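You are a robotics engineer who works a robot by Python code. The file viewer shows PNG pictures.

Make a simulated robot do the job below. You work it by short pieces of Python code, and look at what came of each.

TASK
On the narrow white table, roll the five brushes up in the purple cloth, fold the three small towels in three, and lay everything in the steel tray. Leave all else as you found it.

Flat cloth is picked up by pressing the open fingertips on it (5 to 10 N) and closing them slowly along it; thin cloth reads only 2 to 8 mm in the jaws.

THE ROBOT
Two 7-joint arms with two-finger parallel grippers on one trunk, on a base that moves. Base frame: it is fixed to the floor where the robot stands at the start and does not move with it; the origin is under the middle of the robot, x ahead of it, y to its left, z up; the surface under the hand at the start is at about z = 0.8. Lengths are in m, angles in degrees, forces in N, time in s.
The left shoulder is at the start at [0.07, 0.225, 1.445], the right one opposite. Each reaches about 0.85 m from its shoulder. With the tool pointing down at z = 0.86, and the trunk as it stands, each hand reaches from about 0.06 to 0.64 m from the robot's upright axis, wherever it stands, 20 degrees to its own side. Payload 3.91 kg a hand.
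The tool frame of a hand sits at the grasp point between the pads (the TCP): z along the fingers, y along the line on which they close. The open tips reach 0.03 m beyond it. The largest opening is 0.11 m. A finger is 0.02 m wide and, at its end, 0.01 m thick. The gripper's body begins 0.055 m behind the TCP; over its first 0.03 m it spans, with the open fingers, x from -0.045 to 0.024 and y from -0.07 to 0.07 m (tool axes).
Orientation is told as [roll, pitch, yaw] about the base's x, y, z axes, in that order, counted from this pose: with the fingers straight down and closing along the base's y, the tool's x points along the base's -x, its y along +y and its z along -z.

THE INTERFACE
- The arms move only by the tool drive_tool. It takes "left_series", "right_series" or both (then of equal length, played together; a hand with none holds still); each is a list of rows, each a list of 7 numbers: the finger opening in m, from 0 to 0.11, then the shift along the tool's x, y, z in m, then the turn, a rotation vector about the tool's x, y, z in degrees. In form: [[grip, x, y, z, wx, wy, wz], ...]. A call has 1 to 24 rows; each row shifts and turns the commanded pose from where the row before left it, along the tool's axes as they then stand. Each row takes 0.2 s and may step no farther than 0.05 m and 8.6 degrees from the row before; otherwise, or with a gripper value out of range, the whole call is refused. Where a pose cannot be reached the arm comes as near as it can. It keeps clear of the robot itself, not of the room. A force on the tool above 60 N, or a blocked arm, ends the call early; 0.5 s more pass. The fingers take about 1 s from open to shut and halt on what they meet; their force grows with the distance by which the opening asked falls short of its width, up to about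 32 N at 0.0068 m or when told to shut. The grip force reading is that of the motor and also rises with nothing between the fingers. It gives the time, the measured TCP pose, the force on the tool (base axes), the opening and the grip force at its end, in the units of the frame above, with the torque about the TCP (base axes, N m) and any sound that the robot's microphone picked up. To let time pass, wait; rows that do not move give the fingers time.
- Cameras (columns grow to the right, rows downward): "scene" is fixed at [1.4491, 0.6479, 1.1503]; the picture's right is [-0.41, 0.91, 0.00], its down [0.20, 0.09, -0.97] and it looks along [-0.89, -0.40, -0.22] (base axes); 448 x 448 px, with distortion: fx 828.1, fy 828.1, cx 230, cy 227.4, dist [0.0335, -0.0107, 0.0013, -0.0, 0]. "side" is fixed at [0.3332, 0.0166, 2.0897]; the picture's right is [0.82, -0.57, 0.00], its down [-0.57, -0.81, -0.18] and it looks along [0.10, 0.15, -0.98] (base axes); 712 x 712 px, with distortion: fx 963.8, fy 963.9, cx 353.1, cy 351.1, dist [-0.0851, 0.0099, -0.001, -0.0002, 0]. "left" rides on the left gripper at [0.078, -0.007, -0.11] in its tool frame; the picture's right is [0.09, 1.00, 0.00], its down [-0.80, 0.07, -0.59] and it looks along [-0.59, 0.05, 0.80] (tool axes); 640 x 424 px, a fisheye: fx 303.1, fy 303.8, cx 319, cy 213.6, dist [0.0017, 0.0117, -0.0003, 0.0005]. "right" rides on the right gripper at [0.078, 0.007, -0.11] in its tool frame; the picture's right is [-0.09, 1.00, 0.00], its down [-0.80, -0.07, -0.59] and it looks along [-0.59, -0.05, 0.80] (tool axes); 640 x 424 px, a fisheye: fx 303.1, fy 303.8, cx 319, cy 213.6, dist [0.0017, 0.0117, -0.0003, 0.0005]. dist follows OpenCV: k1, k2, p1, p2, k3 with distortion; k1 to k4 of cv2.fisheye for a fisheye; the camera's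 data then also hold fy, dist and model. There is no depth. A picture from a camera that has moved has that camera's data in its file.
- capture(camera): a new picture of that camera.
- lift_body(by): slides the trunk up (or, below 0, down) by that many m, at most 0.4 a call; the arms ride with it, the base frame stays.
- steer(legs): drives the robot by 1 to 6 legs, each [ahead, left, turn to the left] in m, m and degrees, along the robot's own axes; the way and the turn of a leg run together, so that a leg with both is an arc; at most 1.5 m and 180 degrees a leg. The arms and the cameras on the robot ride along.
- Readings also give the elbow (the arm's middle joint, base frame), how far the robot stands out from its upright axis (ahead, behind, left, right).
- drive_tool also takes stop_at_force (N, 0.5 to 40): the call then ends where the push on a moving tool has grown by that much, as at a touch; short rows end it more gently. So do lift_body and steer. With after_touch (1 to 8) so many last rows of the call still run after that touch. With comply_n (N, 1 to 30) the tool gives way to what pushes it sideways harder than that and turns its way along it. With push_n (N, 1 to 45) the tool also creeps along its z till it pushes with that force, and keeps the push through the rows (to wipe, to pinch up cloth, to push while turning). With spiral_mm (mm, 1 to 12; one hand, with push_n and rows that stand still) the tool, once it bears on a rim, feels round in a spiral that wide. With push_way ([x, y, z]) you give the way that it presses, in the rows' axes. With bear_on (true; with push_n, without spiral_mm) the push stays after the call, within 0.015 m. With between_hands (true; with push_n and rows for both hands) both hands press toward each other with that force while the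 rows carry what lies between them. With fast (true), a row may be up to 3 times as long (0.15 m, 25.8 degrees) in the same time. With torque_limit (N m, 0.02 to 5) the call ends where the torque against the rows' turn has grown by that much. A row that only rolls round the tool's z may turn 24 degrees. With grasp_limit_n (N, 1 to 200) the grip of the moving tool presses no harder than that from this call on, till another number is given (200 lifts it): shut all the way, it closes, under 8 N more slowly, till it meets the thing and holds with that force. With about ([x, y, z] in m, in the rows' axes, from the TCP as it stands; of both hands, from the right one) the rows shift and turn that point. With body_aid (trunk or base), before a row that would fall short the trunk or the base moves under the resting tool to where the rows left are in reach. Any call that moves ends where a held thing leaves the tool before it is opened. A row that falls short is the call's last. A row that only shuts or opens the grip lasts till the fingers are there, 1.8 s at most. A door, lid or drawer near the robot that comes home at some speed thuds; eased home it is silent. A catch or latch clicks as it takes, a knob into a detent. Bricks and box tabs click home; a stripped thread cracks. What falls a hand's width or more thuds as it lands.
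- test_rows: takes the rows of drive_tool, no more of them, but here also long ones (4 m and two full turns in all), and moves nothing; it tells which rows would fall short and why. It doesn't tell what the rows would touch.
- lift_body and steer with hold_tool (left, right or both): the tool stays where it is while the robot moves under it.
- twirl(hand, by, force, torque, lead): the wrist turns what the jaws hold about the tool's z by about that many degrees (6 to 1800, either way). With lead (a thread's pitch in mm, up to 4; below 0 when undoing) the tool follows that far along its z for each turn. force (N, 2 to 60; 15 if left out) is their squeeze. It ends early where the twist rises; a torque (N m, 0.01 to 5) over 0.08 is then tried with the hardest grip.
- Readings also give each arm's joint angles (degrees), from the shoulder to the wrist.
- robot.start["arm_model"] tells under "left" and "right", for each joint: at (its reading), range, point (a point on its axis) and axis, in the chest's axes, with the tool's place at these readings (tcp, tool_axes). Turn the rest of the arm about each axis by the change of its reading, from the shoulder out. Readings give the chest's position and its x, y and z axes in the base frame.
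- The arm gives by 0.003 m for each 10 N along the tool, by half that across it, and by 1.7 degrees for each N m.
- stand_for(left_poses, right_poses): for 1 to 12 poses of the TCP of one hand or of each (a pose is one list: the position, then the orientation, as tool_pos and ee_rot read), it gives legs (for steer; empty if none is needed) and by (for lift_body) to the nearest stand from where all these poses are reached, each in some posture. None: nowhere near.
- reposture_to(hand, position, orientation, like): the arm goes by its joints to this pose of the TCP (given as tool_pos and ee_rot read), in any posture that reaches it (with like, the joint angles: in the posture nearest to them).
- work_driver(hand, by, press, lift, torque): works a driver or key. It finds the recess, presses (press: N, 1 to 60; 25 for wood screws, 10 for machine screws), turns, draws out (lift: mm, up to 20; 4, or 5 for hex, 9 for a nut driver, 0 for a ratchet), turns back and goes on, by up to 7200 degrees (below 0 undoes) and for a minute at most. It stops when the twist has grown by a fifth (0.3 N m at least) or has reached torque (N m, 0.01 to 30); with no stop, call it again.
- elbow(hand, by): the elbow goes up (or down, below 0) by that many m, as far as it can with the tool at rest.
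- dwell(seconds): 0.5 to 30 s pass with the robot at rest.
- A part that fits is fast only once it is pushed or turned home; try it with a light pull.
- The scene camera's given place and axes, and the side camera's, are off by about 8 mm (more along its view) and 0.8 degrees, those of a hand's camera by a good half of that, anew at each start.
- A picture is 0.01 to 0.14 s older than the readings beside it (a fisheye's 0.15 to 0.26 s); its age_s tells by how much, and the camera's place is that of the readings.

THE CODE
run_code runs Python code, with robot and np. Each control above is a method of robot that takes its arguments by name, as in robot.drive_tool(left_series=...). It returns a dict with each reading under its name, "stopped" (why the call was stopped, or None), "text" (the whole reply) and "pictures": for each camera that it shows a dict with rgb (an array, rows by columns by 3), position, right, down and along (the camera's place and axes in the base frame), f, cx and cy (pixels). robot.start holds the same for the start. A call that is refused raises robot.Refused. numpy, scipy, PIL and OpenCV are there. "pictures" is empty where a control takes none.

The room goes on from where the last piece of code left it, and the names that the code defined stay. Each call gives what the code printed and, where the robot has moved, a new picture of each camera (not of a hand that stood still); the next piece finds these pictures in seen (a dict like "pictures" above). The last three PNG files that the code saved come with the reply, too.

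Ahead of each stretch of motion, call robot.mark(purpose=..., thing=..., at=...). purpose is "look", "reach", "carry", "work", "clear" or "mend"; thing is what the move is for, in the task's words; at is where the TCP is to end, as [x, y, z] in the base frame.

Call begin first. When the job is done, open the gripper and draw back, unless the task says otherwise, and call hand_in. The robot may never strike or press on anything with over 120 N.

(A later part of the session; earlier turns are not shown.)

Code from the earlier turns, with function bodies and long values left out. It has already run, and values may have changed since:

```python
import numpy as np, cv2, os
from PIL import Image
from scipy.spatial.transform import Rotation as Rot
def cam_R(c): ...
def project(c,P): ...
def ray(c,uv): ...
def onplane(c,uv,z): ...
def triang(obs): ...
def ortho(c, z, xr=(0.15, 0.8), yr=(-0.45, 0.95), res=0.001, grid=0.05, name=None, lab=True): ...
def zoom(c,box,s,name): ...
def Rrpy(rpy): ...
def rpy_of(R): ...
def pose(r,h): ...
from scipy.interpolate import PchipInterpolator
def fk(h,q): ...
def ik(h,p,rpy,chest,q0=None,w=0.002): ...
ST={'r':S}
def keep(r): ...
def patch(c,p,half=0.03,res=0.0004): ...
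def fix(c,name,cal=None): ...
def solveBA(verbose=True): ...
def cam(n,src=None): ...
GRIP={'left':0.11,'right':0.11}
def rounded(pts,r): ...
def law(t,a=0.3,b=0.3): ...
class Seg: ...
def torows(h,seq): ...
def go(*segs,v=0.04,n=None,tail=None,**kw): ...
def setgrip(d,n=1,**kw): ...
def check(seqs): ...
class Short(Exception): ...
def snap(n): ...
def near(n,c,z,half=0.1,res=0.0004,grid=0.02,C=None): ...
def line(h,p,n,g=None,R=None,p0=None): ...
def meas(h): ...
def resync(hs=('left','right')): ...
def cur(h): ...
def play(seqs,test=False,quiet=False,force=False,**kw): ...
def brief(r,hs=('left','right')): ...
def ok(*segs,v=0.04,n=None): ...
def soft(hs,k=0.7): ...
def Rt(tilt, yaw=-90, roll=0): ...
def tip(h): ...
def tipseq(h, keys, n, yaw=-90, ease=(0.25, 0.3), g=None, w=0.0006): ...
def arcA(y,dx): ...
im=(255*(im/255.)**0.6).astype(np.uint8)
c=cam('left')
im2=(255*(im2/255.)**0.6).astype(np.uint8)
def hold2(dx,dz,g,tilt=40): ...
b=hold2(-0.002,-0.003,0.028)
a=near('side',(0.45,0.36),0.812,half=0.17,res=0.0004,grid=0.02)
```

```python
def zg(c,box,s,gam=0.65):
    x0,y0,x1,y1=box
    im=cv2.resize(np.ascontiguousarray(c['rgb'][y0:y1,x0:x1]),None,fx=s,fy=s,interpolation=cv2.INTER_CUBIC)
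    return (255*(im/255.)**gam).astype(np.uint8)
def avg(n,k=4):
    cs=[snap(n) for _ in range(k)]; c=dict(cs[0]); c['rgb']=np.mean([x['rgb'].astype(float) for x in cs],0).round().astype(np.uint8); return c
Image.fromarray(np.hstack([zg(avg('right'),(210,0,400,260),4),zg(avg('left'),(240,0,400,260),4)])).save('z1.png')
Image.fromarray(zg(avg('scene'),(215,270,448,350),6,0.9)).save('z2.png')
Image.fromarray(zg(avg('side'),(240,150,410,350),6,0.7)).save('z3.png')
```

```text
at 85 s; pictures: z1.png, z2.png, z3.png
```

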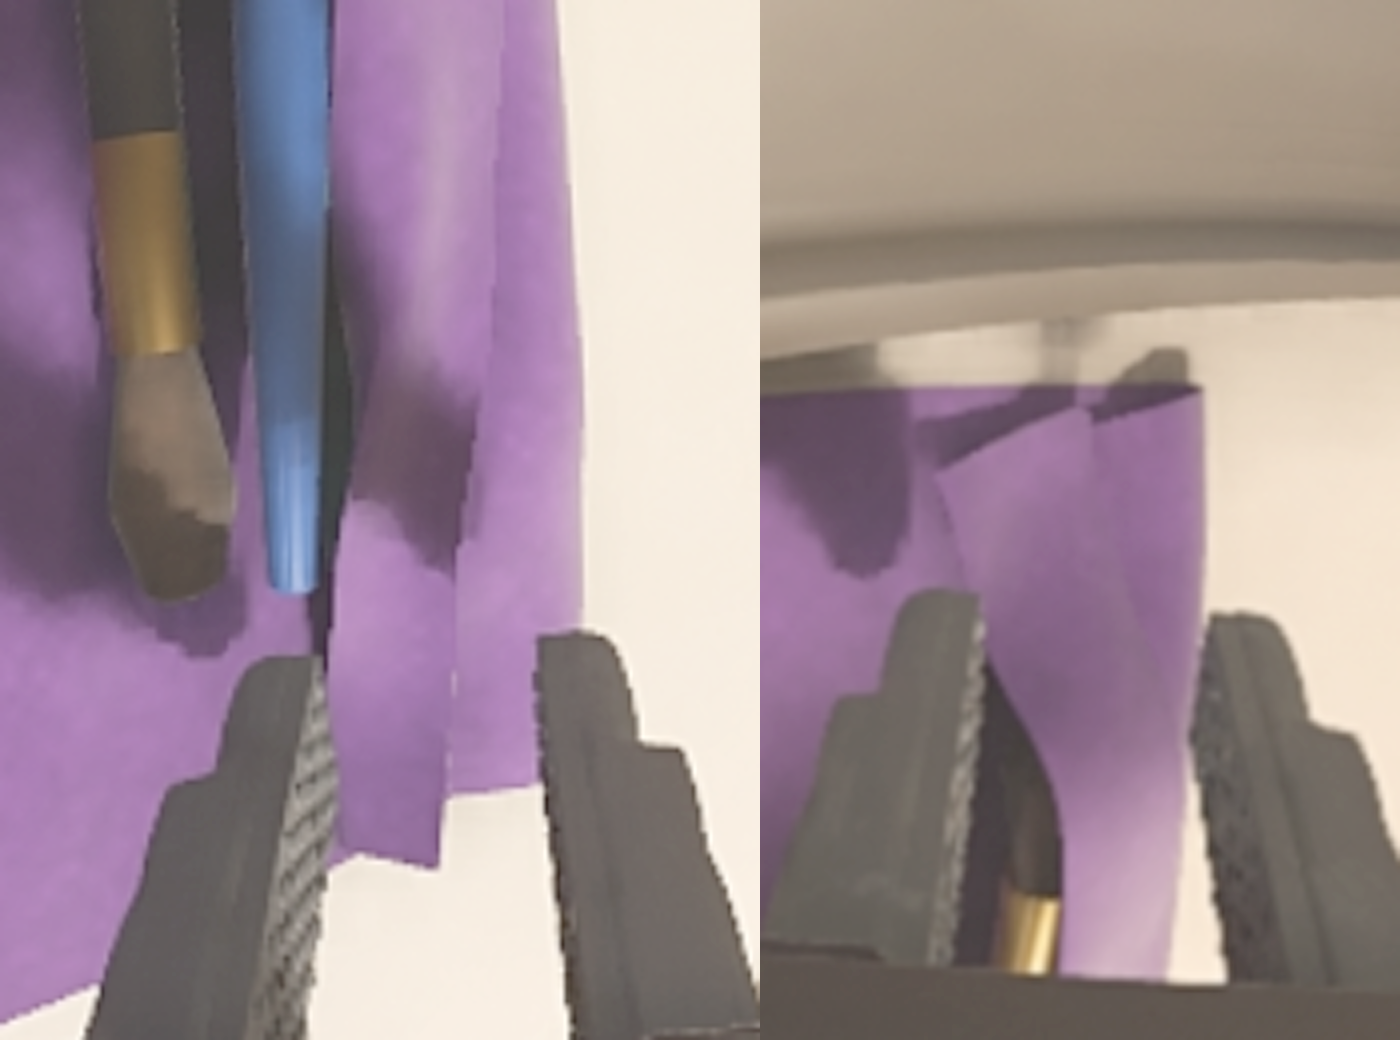

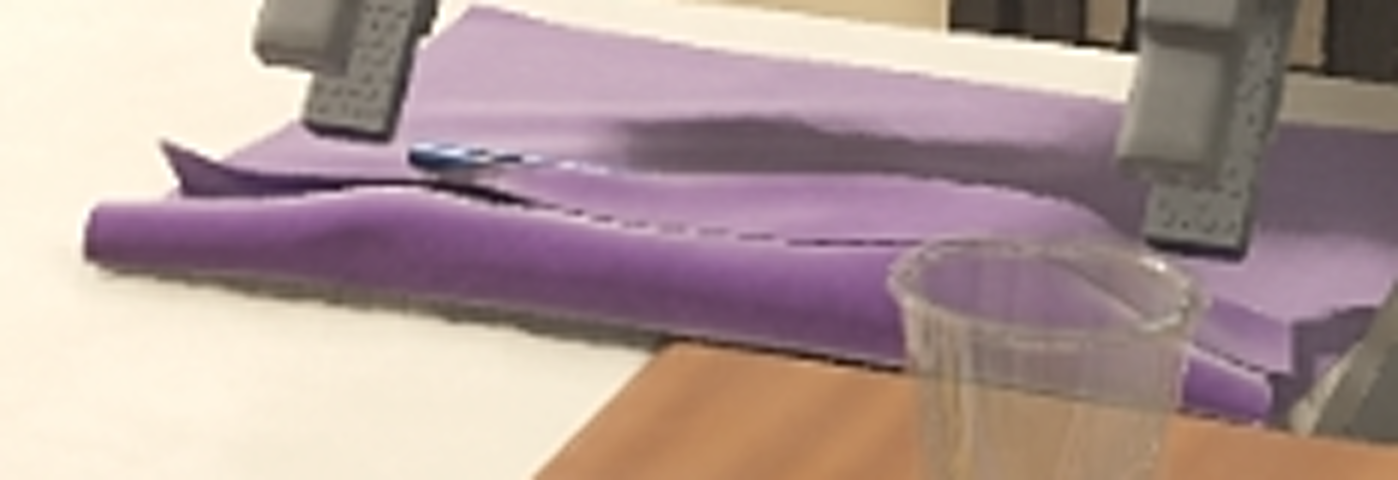

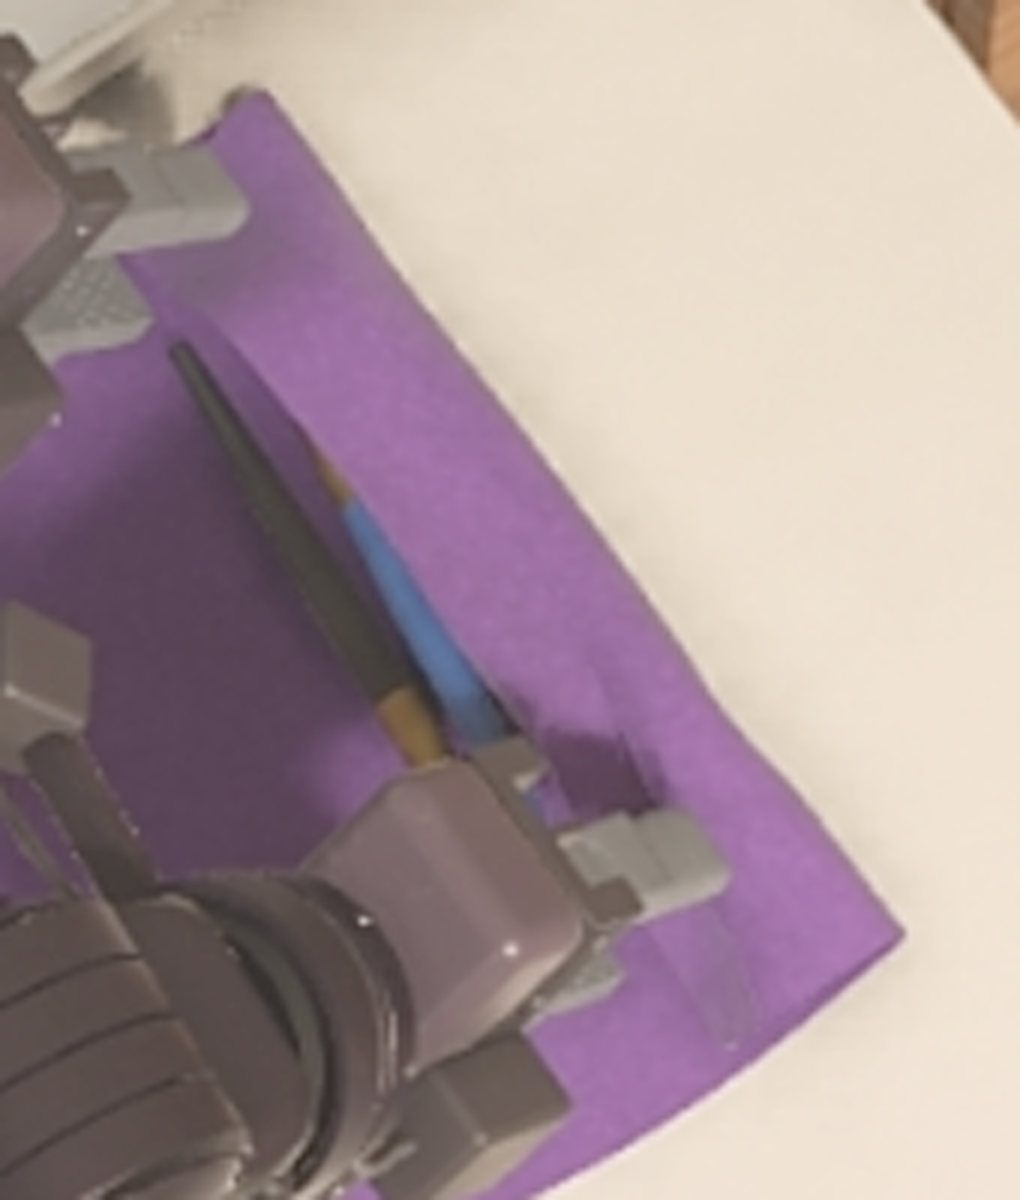

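```python
cs,cr,cl,cd=snap('scene'),snap('right'),snap('left'),snap('side')
def Z(u,v,s,x0,y0): return ((u+.5)/s-.5+x0,(v+.5)/s-.5+y0)
print('hem corner R',triang([(cs,Z(163,142,6,215,270)),(cr,Z(440,866,4,210,0)),(cd,Z(730,1047,6,240,150))]))
print('blue tail',triang([(cs,Z(410,157,6,215,270)),(cr,Z(293,590,4,210,0))]))
print('hem corner L',triang([(cs,Z(1285,370,6,215,270)),(cl,Z(1085-760,408,4,240,0))]))
print('hem crease L',triang([(cs,Z(1290,322,6,215,270)),(cl,Z(935-760,472,4,240,0))]))
print('rear crease R',triang([(cs,Z(88,230,6,215,270)),(cd,Z(903,935,6,240,150))]))
def onx(c,uv,x):
    w=ray(c,uv); t=(x-c['position'][0])/w[:,0]; return c['position']+w*t[:,None]
print('free edge',onx(cs,[Z(u,v,6,215,270) for u,v in [(260,180),(400,180),(520,200),(620,225),(750,240),(880,243)]],0.505).round(4))
print('crease',onx(cs,[Z(u,v,6,215,270) for u,v in [(183,195),(560,165),(700,176),(850,173),(1000,185),(1090,212),(1200,290)]],0.485).round(4))
print('flap',onx(cs,[Z(u,v,6,215,270) for u,v in [(100,205),(260,200),(400,190),(520,210)]],0.515).round(4))
```

```text
hem corner R (array([0.48673687, 0.23058319, 0.81810033]), [0.00259679933219298, 0.0032024142406039927, 0.0038682617311594984])
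blue tail (array([0.47315244, 0.28254059, 0.81695152]), [0.0017273895858785084, 0.001727389585878577])
hem corner L (array([0.49910913, 0.47988   , 0.80778567]), [0.0031092695409646104, 0.003109269540964767])
hem crease L (array([0.47278784, 0.47511124, 0.80874622]), [0.0026663721394590808, 0.0026663721394591293])
rear crease R (array([0.53066115, 0.23044401, 0.81099121]), [0.0007304664142790681, 0.0007304664142790139])
free edge [[0.505  0.2586 0.8186]
 [0.505  0.2908 0.8232]
 [0.505  0.3178 0.8227]
 [0.505  0.3399 0.8205]
 [0.505  0.368  0.8214]
 [0.505  0.3954 0.8249]]
crease [[0.485  0.232  0.8054]
 [0.485  0.3196 0.8249]
 [0.485  0.3507 0.8269]
 [0.485  0.383  0.8322]
 [0.485  0.4146 0.8342]
 [0.485  0.4334 0.8312]
 [0.485  0.4565 0.818 ]]
flap [[0.515  0.2253 0.8111]
 [0.515  0.2628 0.8177]
 [0.515  0.2946 0.8245]
 [0.515  0.3213 0.824 ]]
at 85 s; pictures: none, as the robot has not moved
```

```python
robot.mark(purpose='mend',thing='turn the doubled hem of the purple cloth forward over the brushes',at=[0.47,0.33,0.86])
o=np.array([0.0077,0,0.0064]) # tip middle minus lowest corner at 40 deg
def K(x,y,z): return tuple(np.array([x,y,z])+o)+(40,)
keys=[(0.484,0.268,0.830,40),K(0.485,0.262,0.834),K(0.508,0.246,0.830),K(0.512,0.242,0.817),K(0.503,0.242,0.8135),K(0.482,0.243,0.813),K(0.478,0.250,0.816)]
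sq=tipseq('right',keys,14,ease=(0.35,0.15),g=0.0)
sl=Seg('left',[[0.455,0.456,0.885],[0.44,0.68,0.895]],rpy=[0,0,-90],r=0.03,rot=(0.2,1))
r=play({'right':sq,'left':sl.seq(14)})
Image.fromarray(zg(avg('scene',2),(215,260,448,350),6,0.9)).save('z2.png')
```

```text
R [0.4657 0.2494 0.8455] [40.0, -0.1, -89.9] F [0.7, 1.2, -0.9] w 0.0 gf 0.3 q [-24   7 -28 106  30 -40  88]
L [0.4398 0.6808 0.8945] [0.0, 0.0, -90.0] F [-1.4, -0.2, -3.4] w 0.0278 gf 0.1 q [ 16  57 -33 102 -84 -33  24]
 t 88.2 stopped None base [0.058, 0.3585, -0.5] chest z 1.3452
   miss right [-0.7 -0.6  0.1]
   miss left [-0.2  0.8 -0.5]
at 88 s; pictures: scene, right, left, side, z2.png
```

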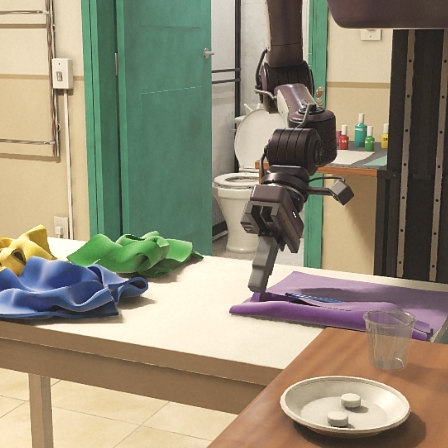

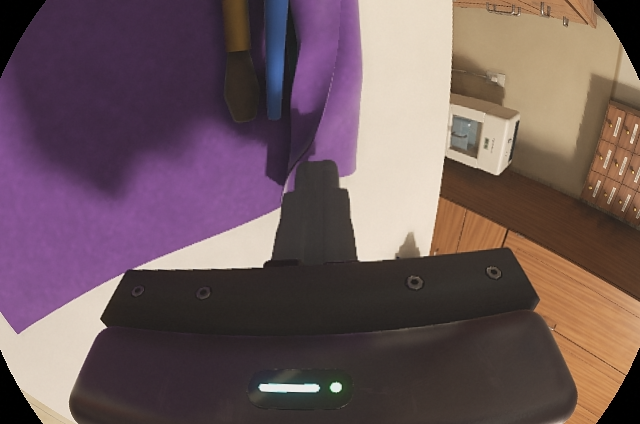

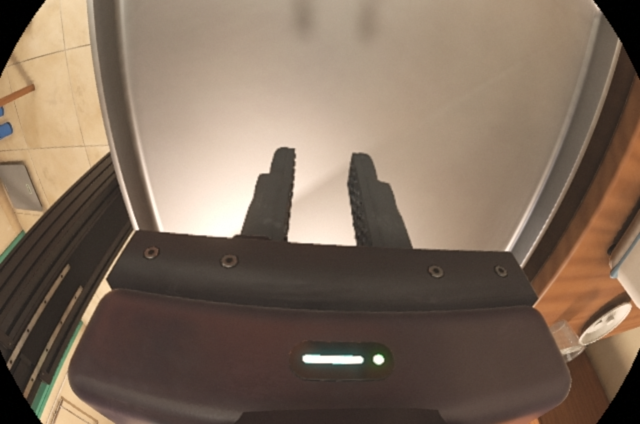

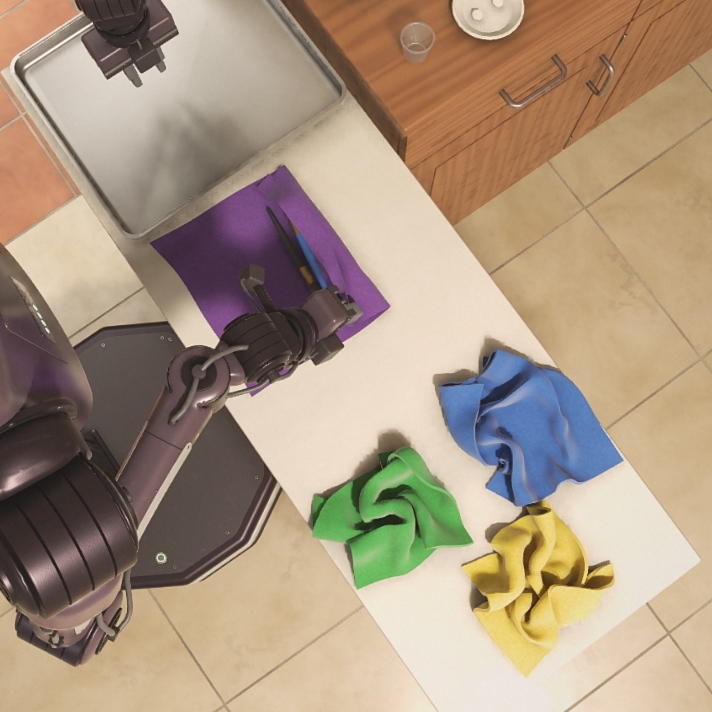

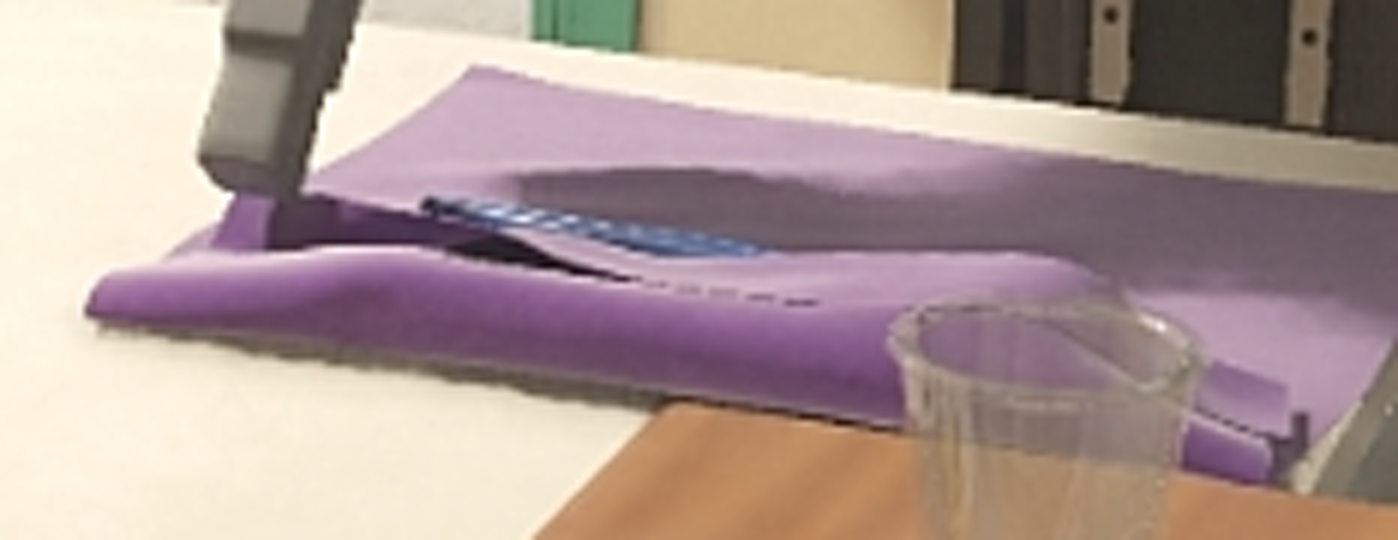

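```python
keys=[K(0.478,0.250,0.816),K(0.474,0.260,0.821),K(0.474,0.275,0.826),K(0.475,0.30,0.828),K(0.476,0.335,0.829)]
r=play({'right':tipseq('right',keys,10,ease=(0.2,0.2),g=0.0)})
Image.fromarray(zg(avg('scene',2),(215,260,448,350),6,0.9)).save('z2.png')
print(ST['r']['left_elbow'])
```

```text
R [0.4641 0.3347 0.8591] [40.0, -0.2, -89.9] F [-0.4, 0.5, -0.2] w 0.0 gf 0.8 q [-19  -2 -40 100  46 -38  79]
 t 90.6 stopped None base [0.058, 0.3585, -0.5] chest z 1.3444
   miss right [-0.3 -0.3  0.7]
[0.196, 0.834, 1.185]
at 91 s; pictures: scene, right, side, z2.png
```

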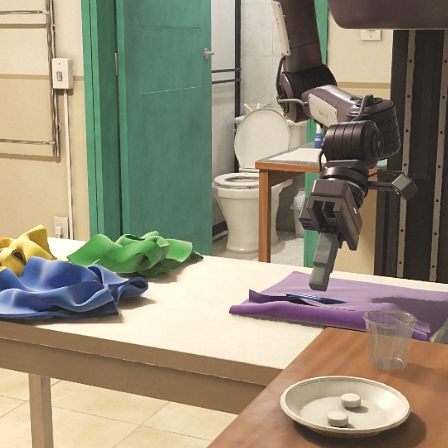

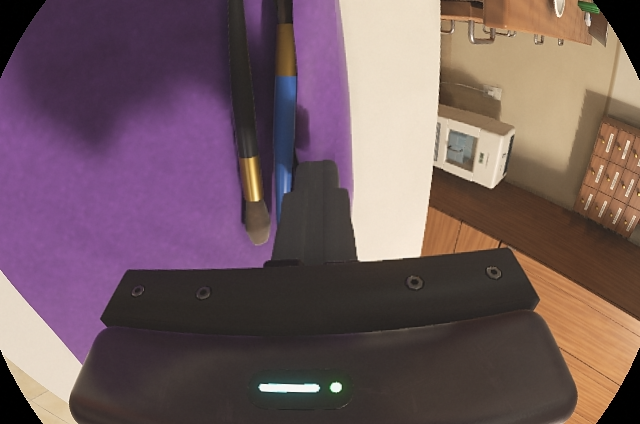

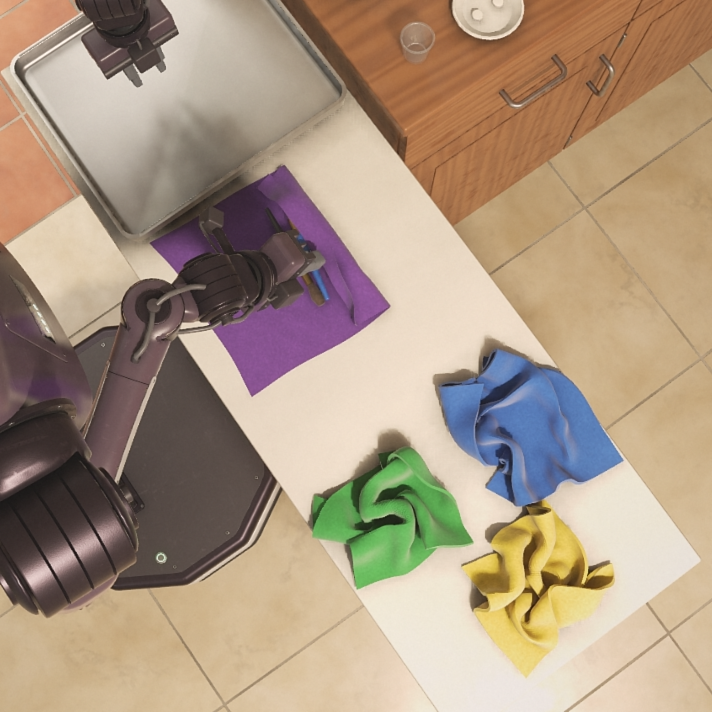

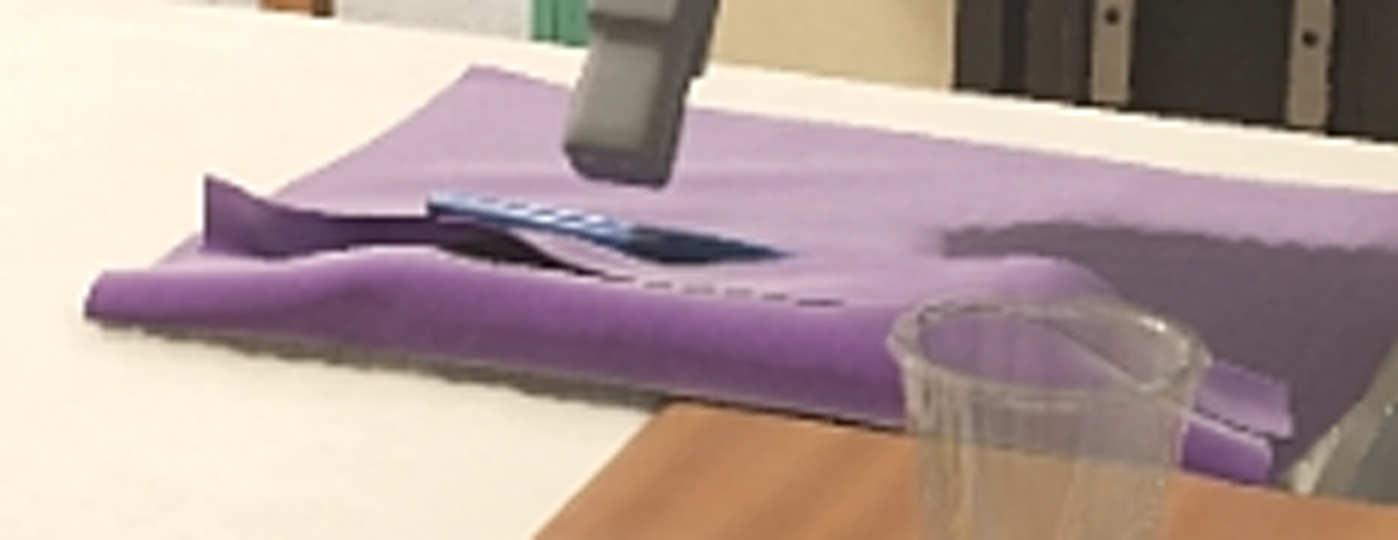

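```python
cs,cd=avg('scene'),avg('side')
Image.fromarray(zg(cd,(290,240,410,350),9,0.7)).save('z1.png')
Image.fromarray(zg(cs,(220,275,340,330),10,0.9)).save('z2.png')
Image.fromarray(near('side',(0.49,0.36),0.815,half=0.15,res=0.0003,grid=0.02,C=cd)).save('z3.png')
```

```text
at 91 s; pictures: z1.png, z2.png, z3.png
```

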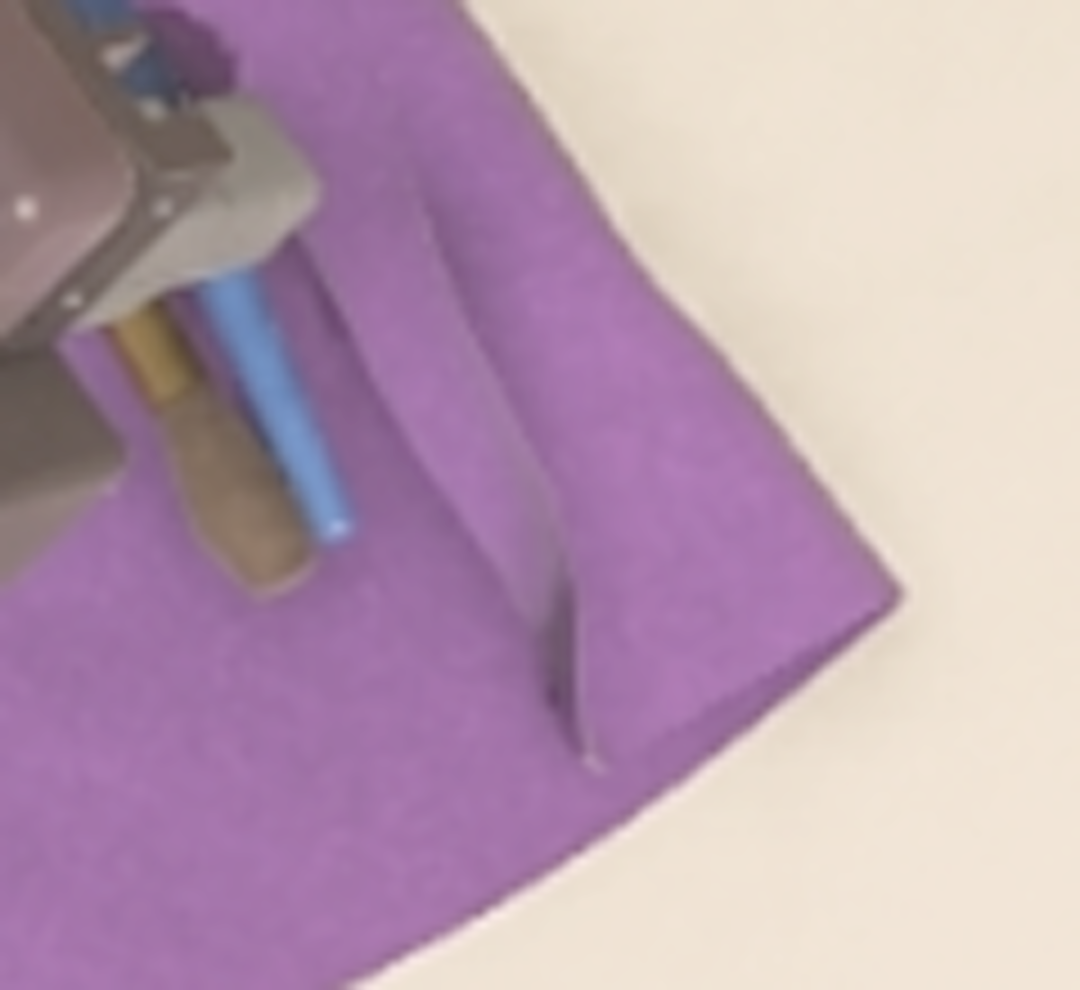

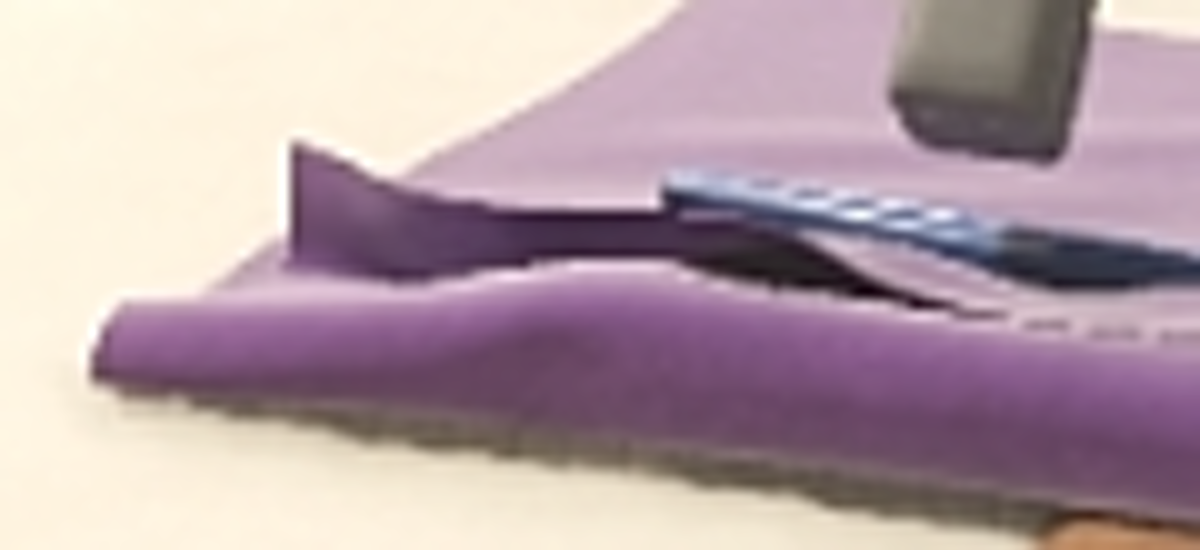

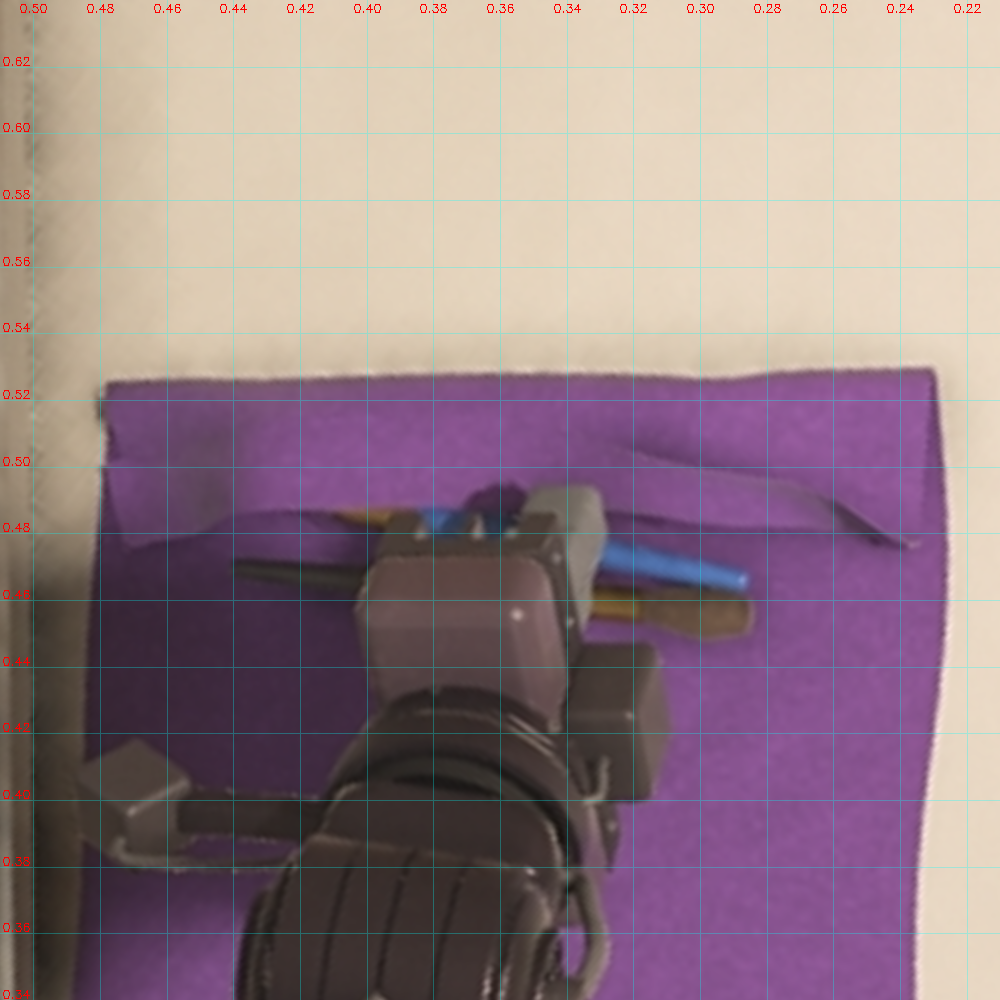

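```python
soft(['left','right'])
robot.mark(purpose='mend',thing='standing corner of the purple cloth hem',at=[0.481,0.247,0.842])
t=tip('right')
keys=[tuple(t)+(40,),(0.483,0.30,0.846,28),(0.483,0.255,0.843,12),(0.483,0.247,0.830,6),(0.483,0.247,0.8125,5)]
r=play({'right':tipseq('right',keys,11,g=0.028)})
Image.fromarray(np.vstack([zg(snap('scene'),(220,275,340,330),8,0.9)[:,:960],zg(snap('right'),(240,90,400,200),6,0.7)])).save('z2.png')
```

```text
R [0.4794 0.2466 0.8419] [5.0, 0.2, -90.0] F [-0.1, 0.3, 1.1] w 0.0281 gf 0.1 q [ -2  -1 -26  93  54 -85  62]
 t 93.3 stopped None base [0.058, 0.3585, -0.5] chest z 1.3452
   miss right [-1.  -0.4 -0.5]
at 93 s; pictures: scene, right, side, z2.png
```

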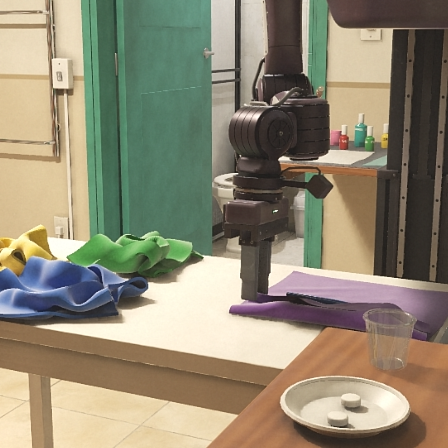

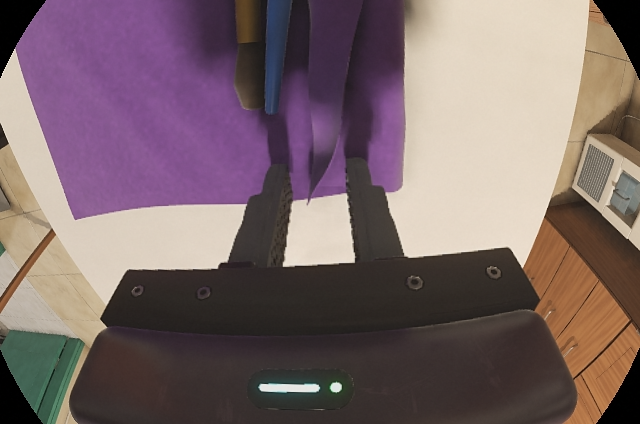

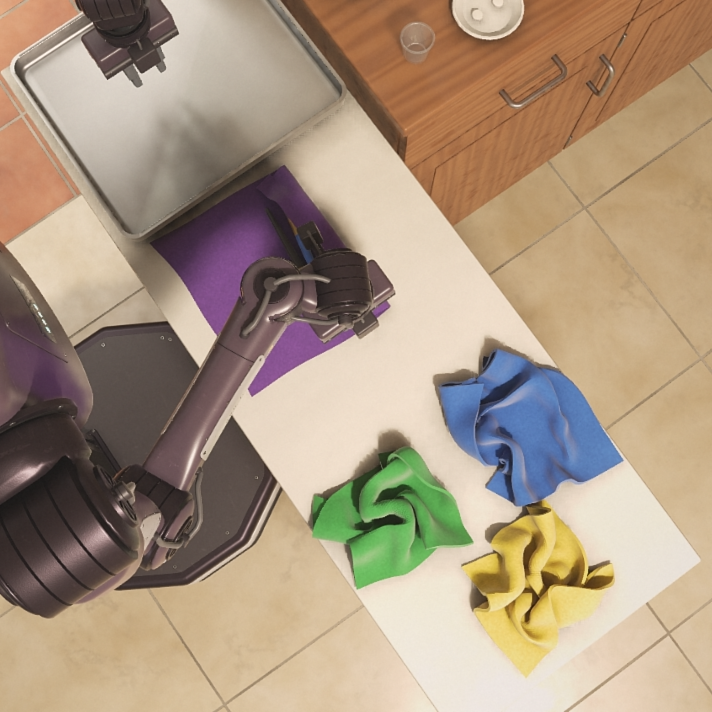

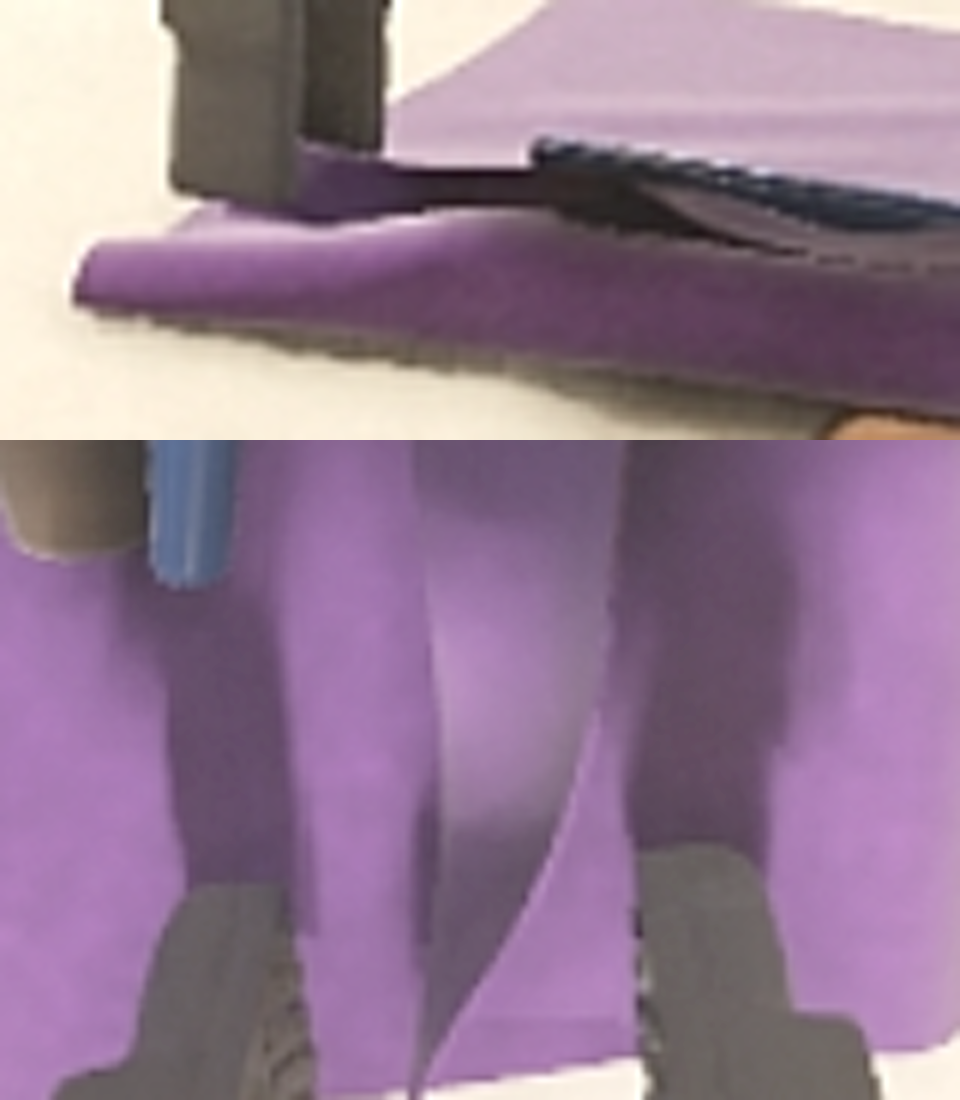

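```python
R=Rt(5); p=np.array([0.483,0.247,0.8105])-0.03*R[:,2]
r=play({'right':[(p,R,0.028),(p,R,0.0)]},grasp_limit_n=20)
keys=[(0.483,0.247,0.8105,5),(0.484,0.246,0.835,8),(0.478,0.245,0.856,15),(0.470,0.245,0.862,20)]
sl=Seg('left',[[0.47,0.50,0.893]],rpy=Rt(15),r=0.03)
r=play({'right':tipseq('right',keys,10),'left':sl.seq(10)})
Image.fromarray(zg(avg('scene',2),(215,240,448,350),6,0.9)).save('z2.png')
Image.fromarray(near('side',(0.49,0.36),0.825,half=0.15,res=0.0003,grid=0.02)).save('z3.png')
```

```text
R [0.4796 0.2468 0.8397] [5.0, -0.1, -90.0] F [0.9, -0.4, 1.0] w 0.0018 gf 18.9 q [ -2  -2 -26  92  53 -84  62]
 t 95.5 stopped None base [0.058, 0.3585, -0.5] chest z 1.3452
   miss right [-0.8 -0.2 -0.7]
R [0.4597 0.2448 0.89  ] [20.1, 0.0, -89.9] F [0.8, 0.3, -0.6] w 0.0018 gf 19.0 q [-13   3 -31 111  56 -73  63]
L [0.4702 0.4989 0.8931] [14.9, 0.1, -90.0] F [-1.4, -1.0, -2.0] w 0.0278 gf 0.0 q [ 34  40 -62 106 -74 -53  44]
 t 98.8 stopped None base [0.058, 0.3585, -0.5] chest z 1.3451
   miss right [-0.  -0.2 -0.2]
   miss left [ 0.2 -1.1  0.1]
at 99 s; pictures: scene, right, left, side, z2.png, z3.png
```

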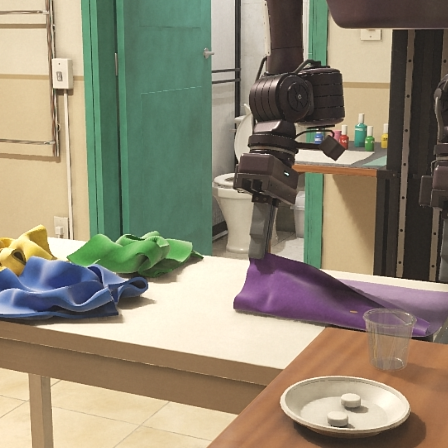

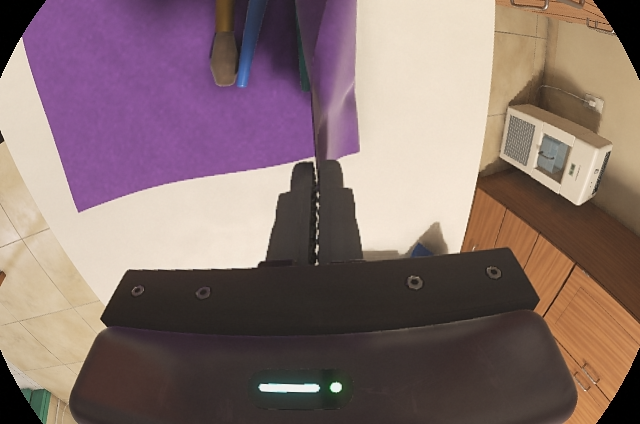

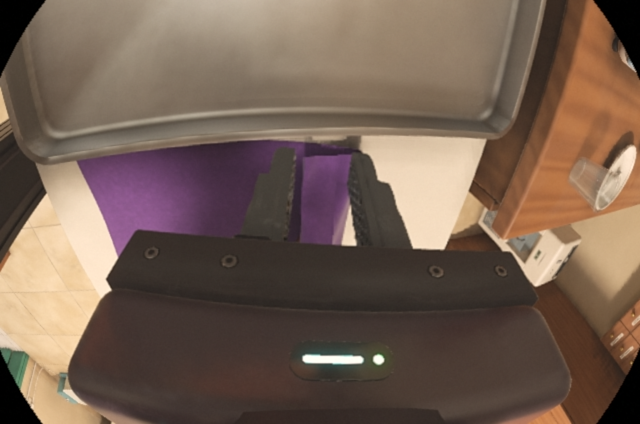

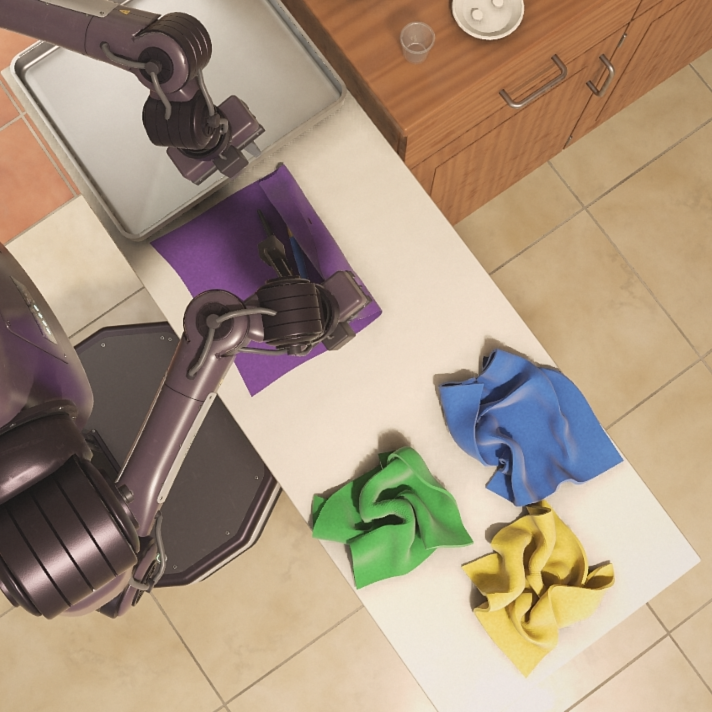

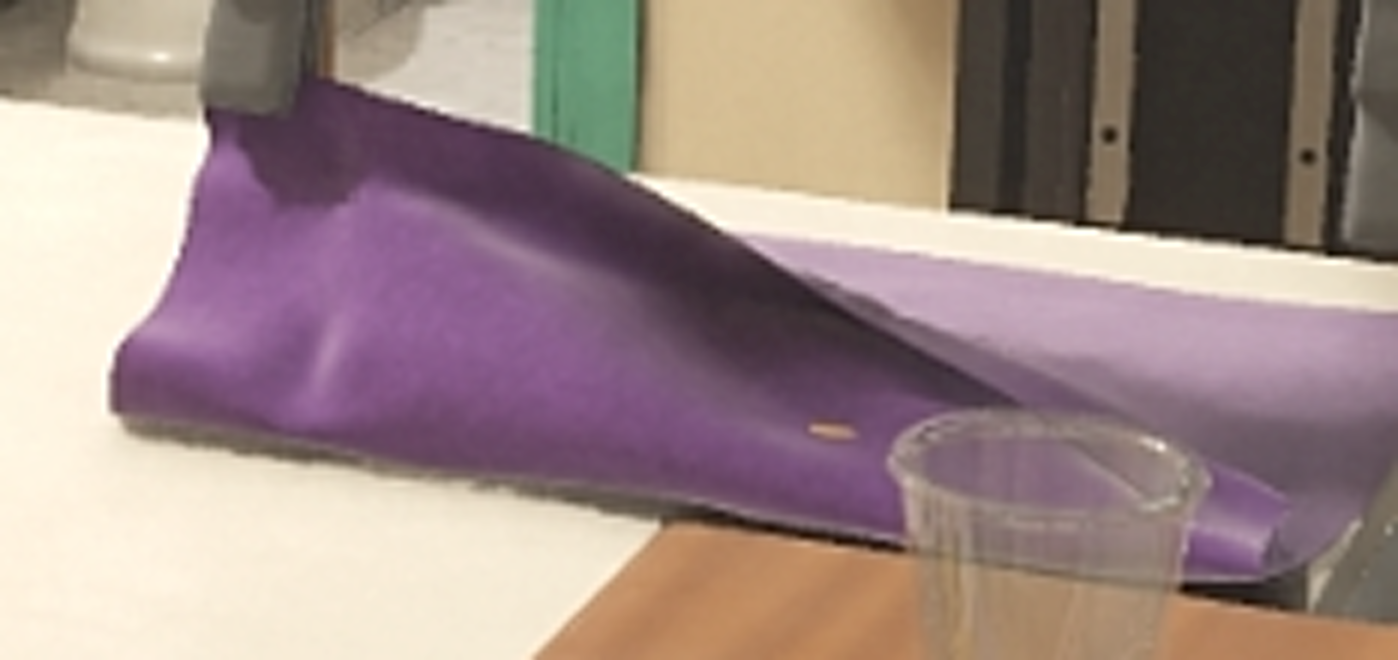

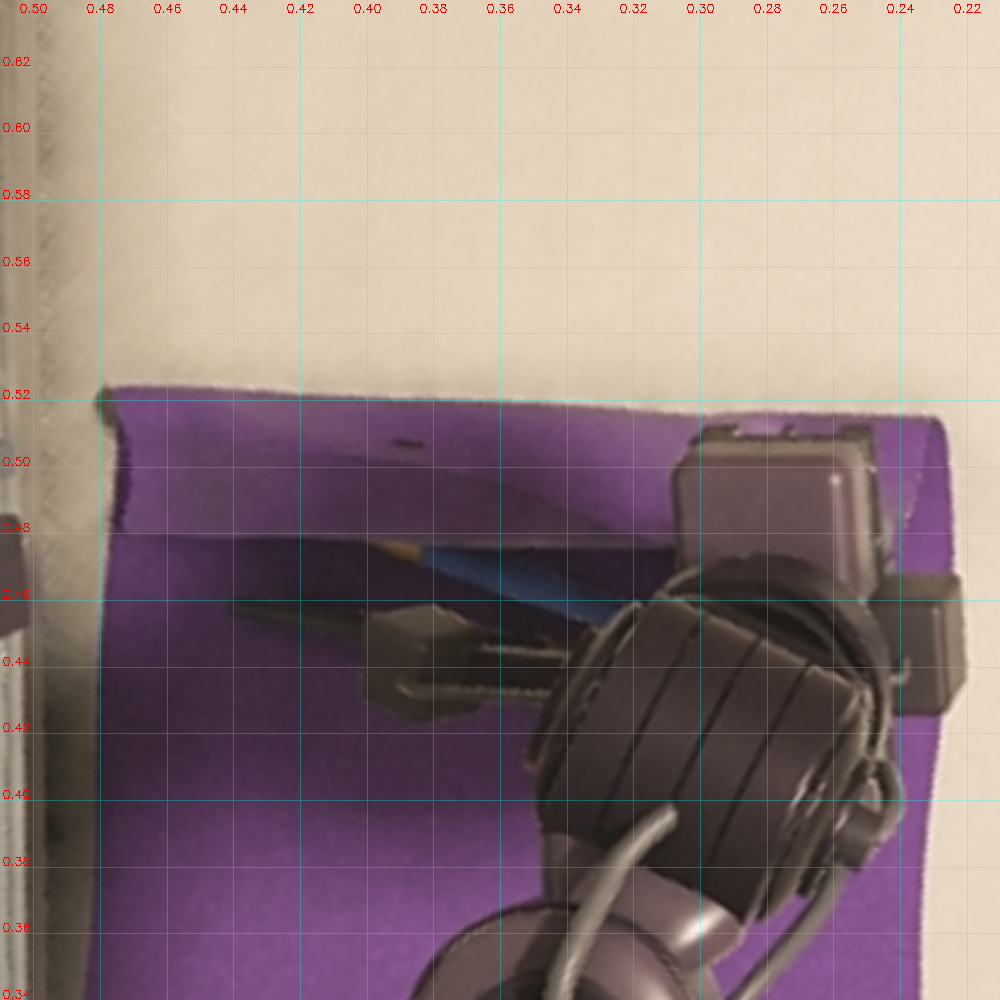

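```python
cs,cd=avg('scene',6),avg('side',8)
im=near('side',(0.49,0.39),0.835,half=0.11,res=0.0002,grid=0,C=cd).astype(float)
g=im.sum(2); g=np.clip((g-150)/(400-150),0,1)*255
g=cv2.cvtColor(g.astype(np.uint8),cv2.COLOR_GRAY2RGB)
for x in np.arange(0.40,0.60,0.02):
    rr=int((0.60-x)/0.0002); cv2.line(g,(0,rr),(15,rr),(255,0,0),1); cv2.putText(g,'%.2f'%x,(17,rr+4),0,0.4,(255,0,0),1)
for y in np.arange(0.30,0.50,0.02):
    cc=int((0.50-y)/0.0002); cv2.line(g,(cc,0),(cc,15),(255,0,0),1); cv2.putText(g,'%.2f'%y,(cc-15,28),0,0.4,(255,0,0),1)
Image.fromarray(g).save('z1.png')
for x in (0.48,0.49,0.50):
    print(x,onx(cs,[Z(u,v,6,215,240) for u,v in [(330,80),(540,140),(640,180),(745,240),(820,290),(900,340),(1020,402)]],x)[:,1:].round(3).tolist())
print('crease',onx(cs,[Z(u,v,6,215,240) for u,v in [(820,280),(900,310),(1010,355),(1130,420),(1280,495)]],0.479)[:,1:].round(3).tolist())
Image.fromarray(zg(avg('right'),(180,0,400,200),5,0.6)).save('z2.png')
```

```text
0.48 [[0.264, 0.876], [0.312, 0.868], [0.335, 0.862], [0.358, 0.852], [0.375, 0.843], [0.392, 0.835], [0.418, 0.825]]
0.49 [[0.268, 0.878], [0.315, 0.871], [0.338, 0.865], [0.361, 0.855], [0.377, 0.847], [0.395, 0.838], [0.42, 0.829]]
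0.5 [[0.272, 0.881], [0.319, 0.874], [0.341, 0.868], [0.364, 0.858], [0.38, 0.85], [0.397, 0.841], [0.423, 0.832]]
crease [[0.374, 0.845], [0.392, 0.841], [0.415, 0.835], [0.441, 0.824], [0.472, 0.813]]
at 99 s; pictures: z1.png, z2.png
```

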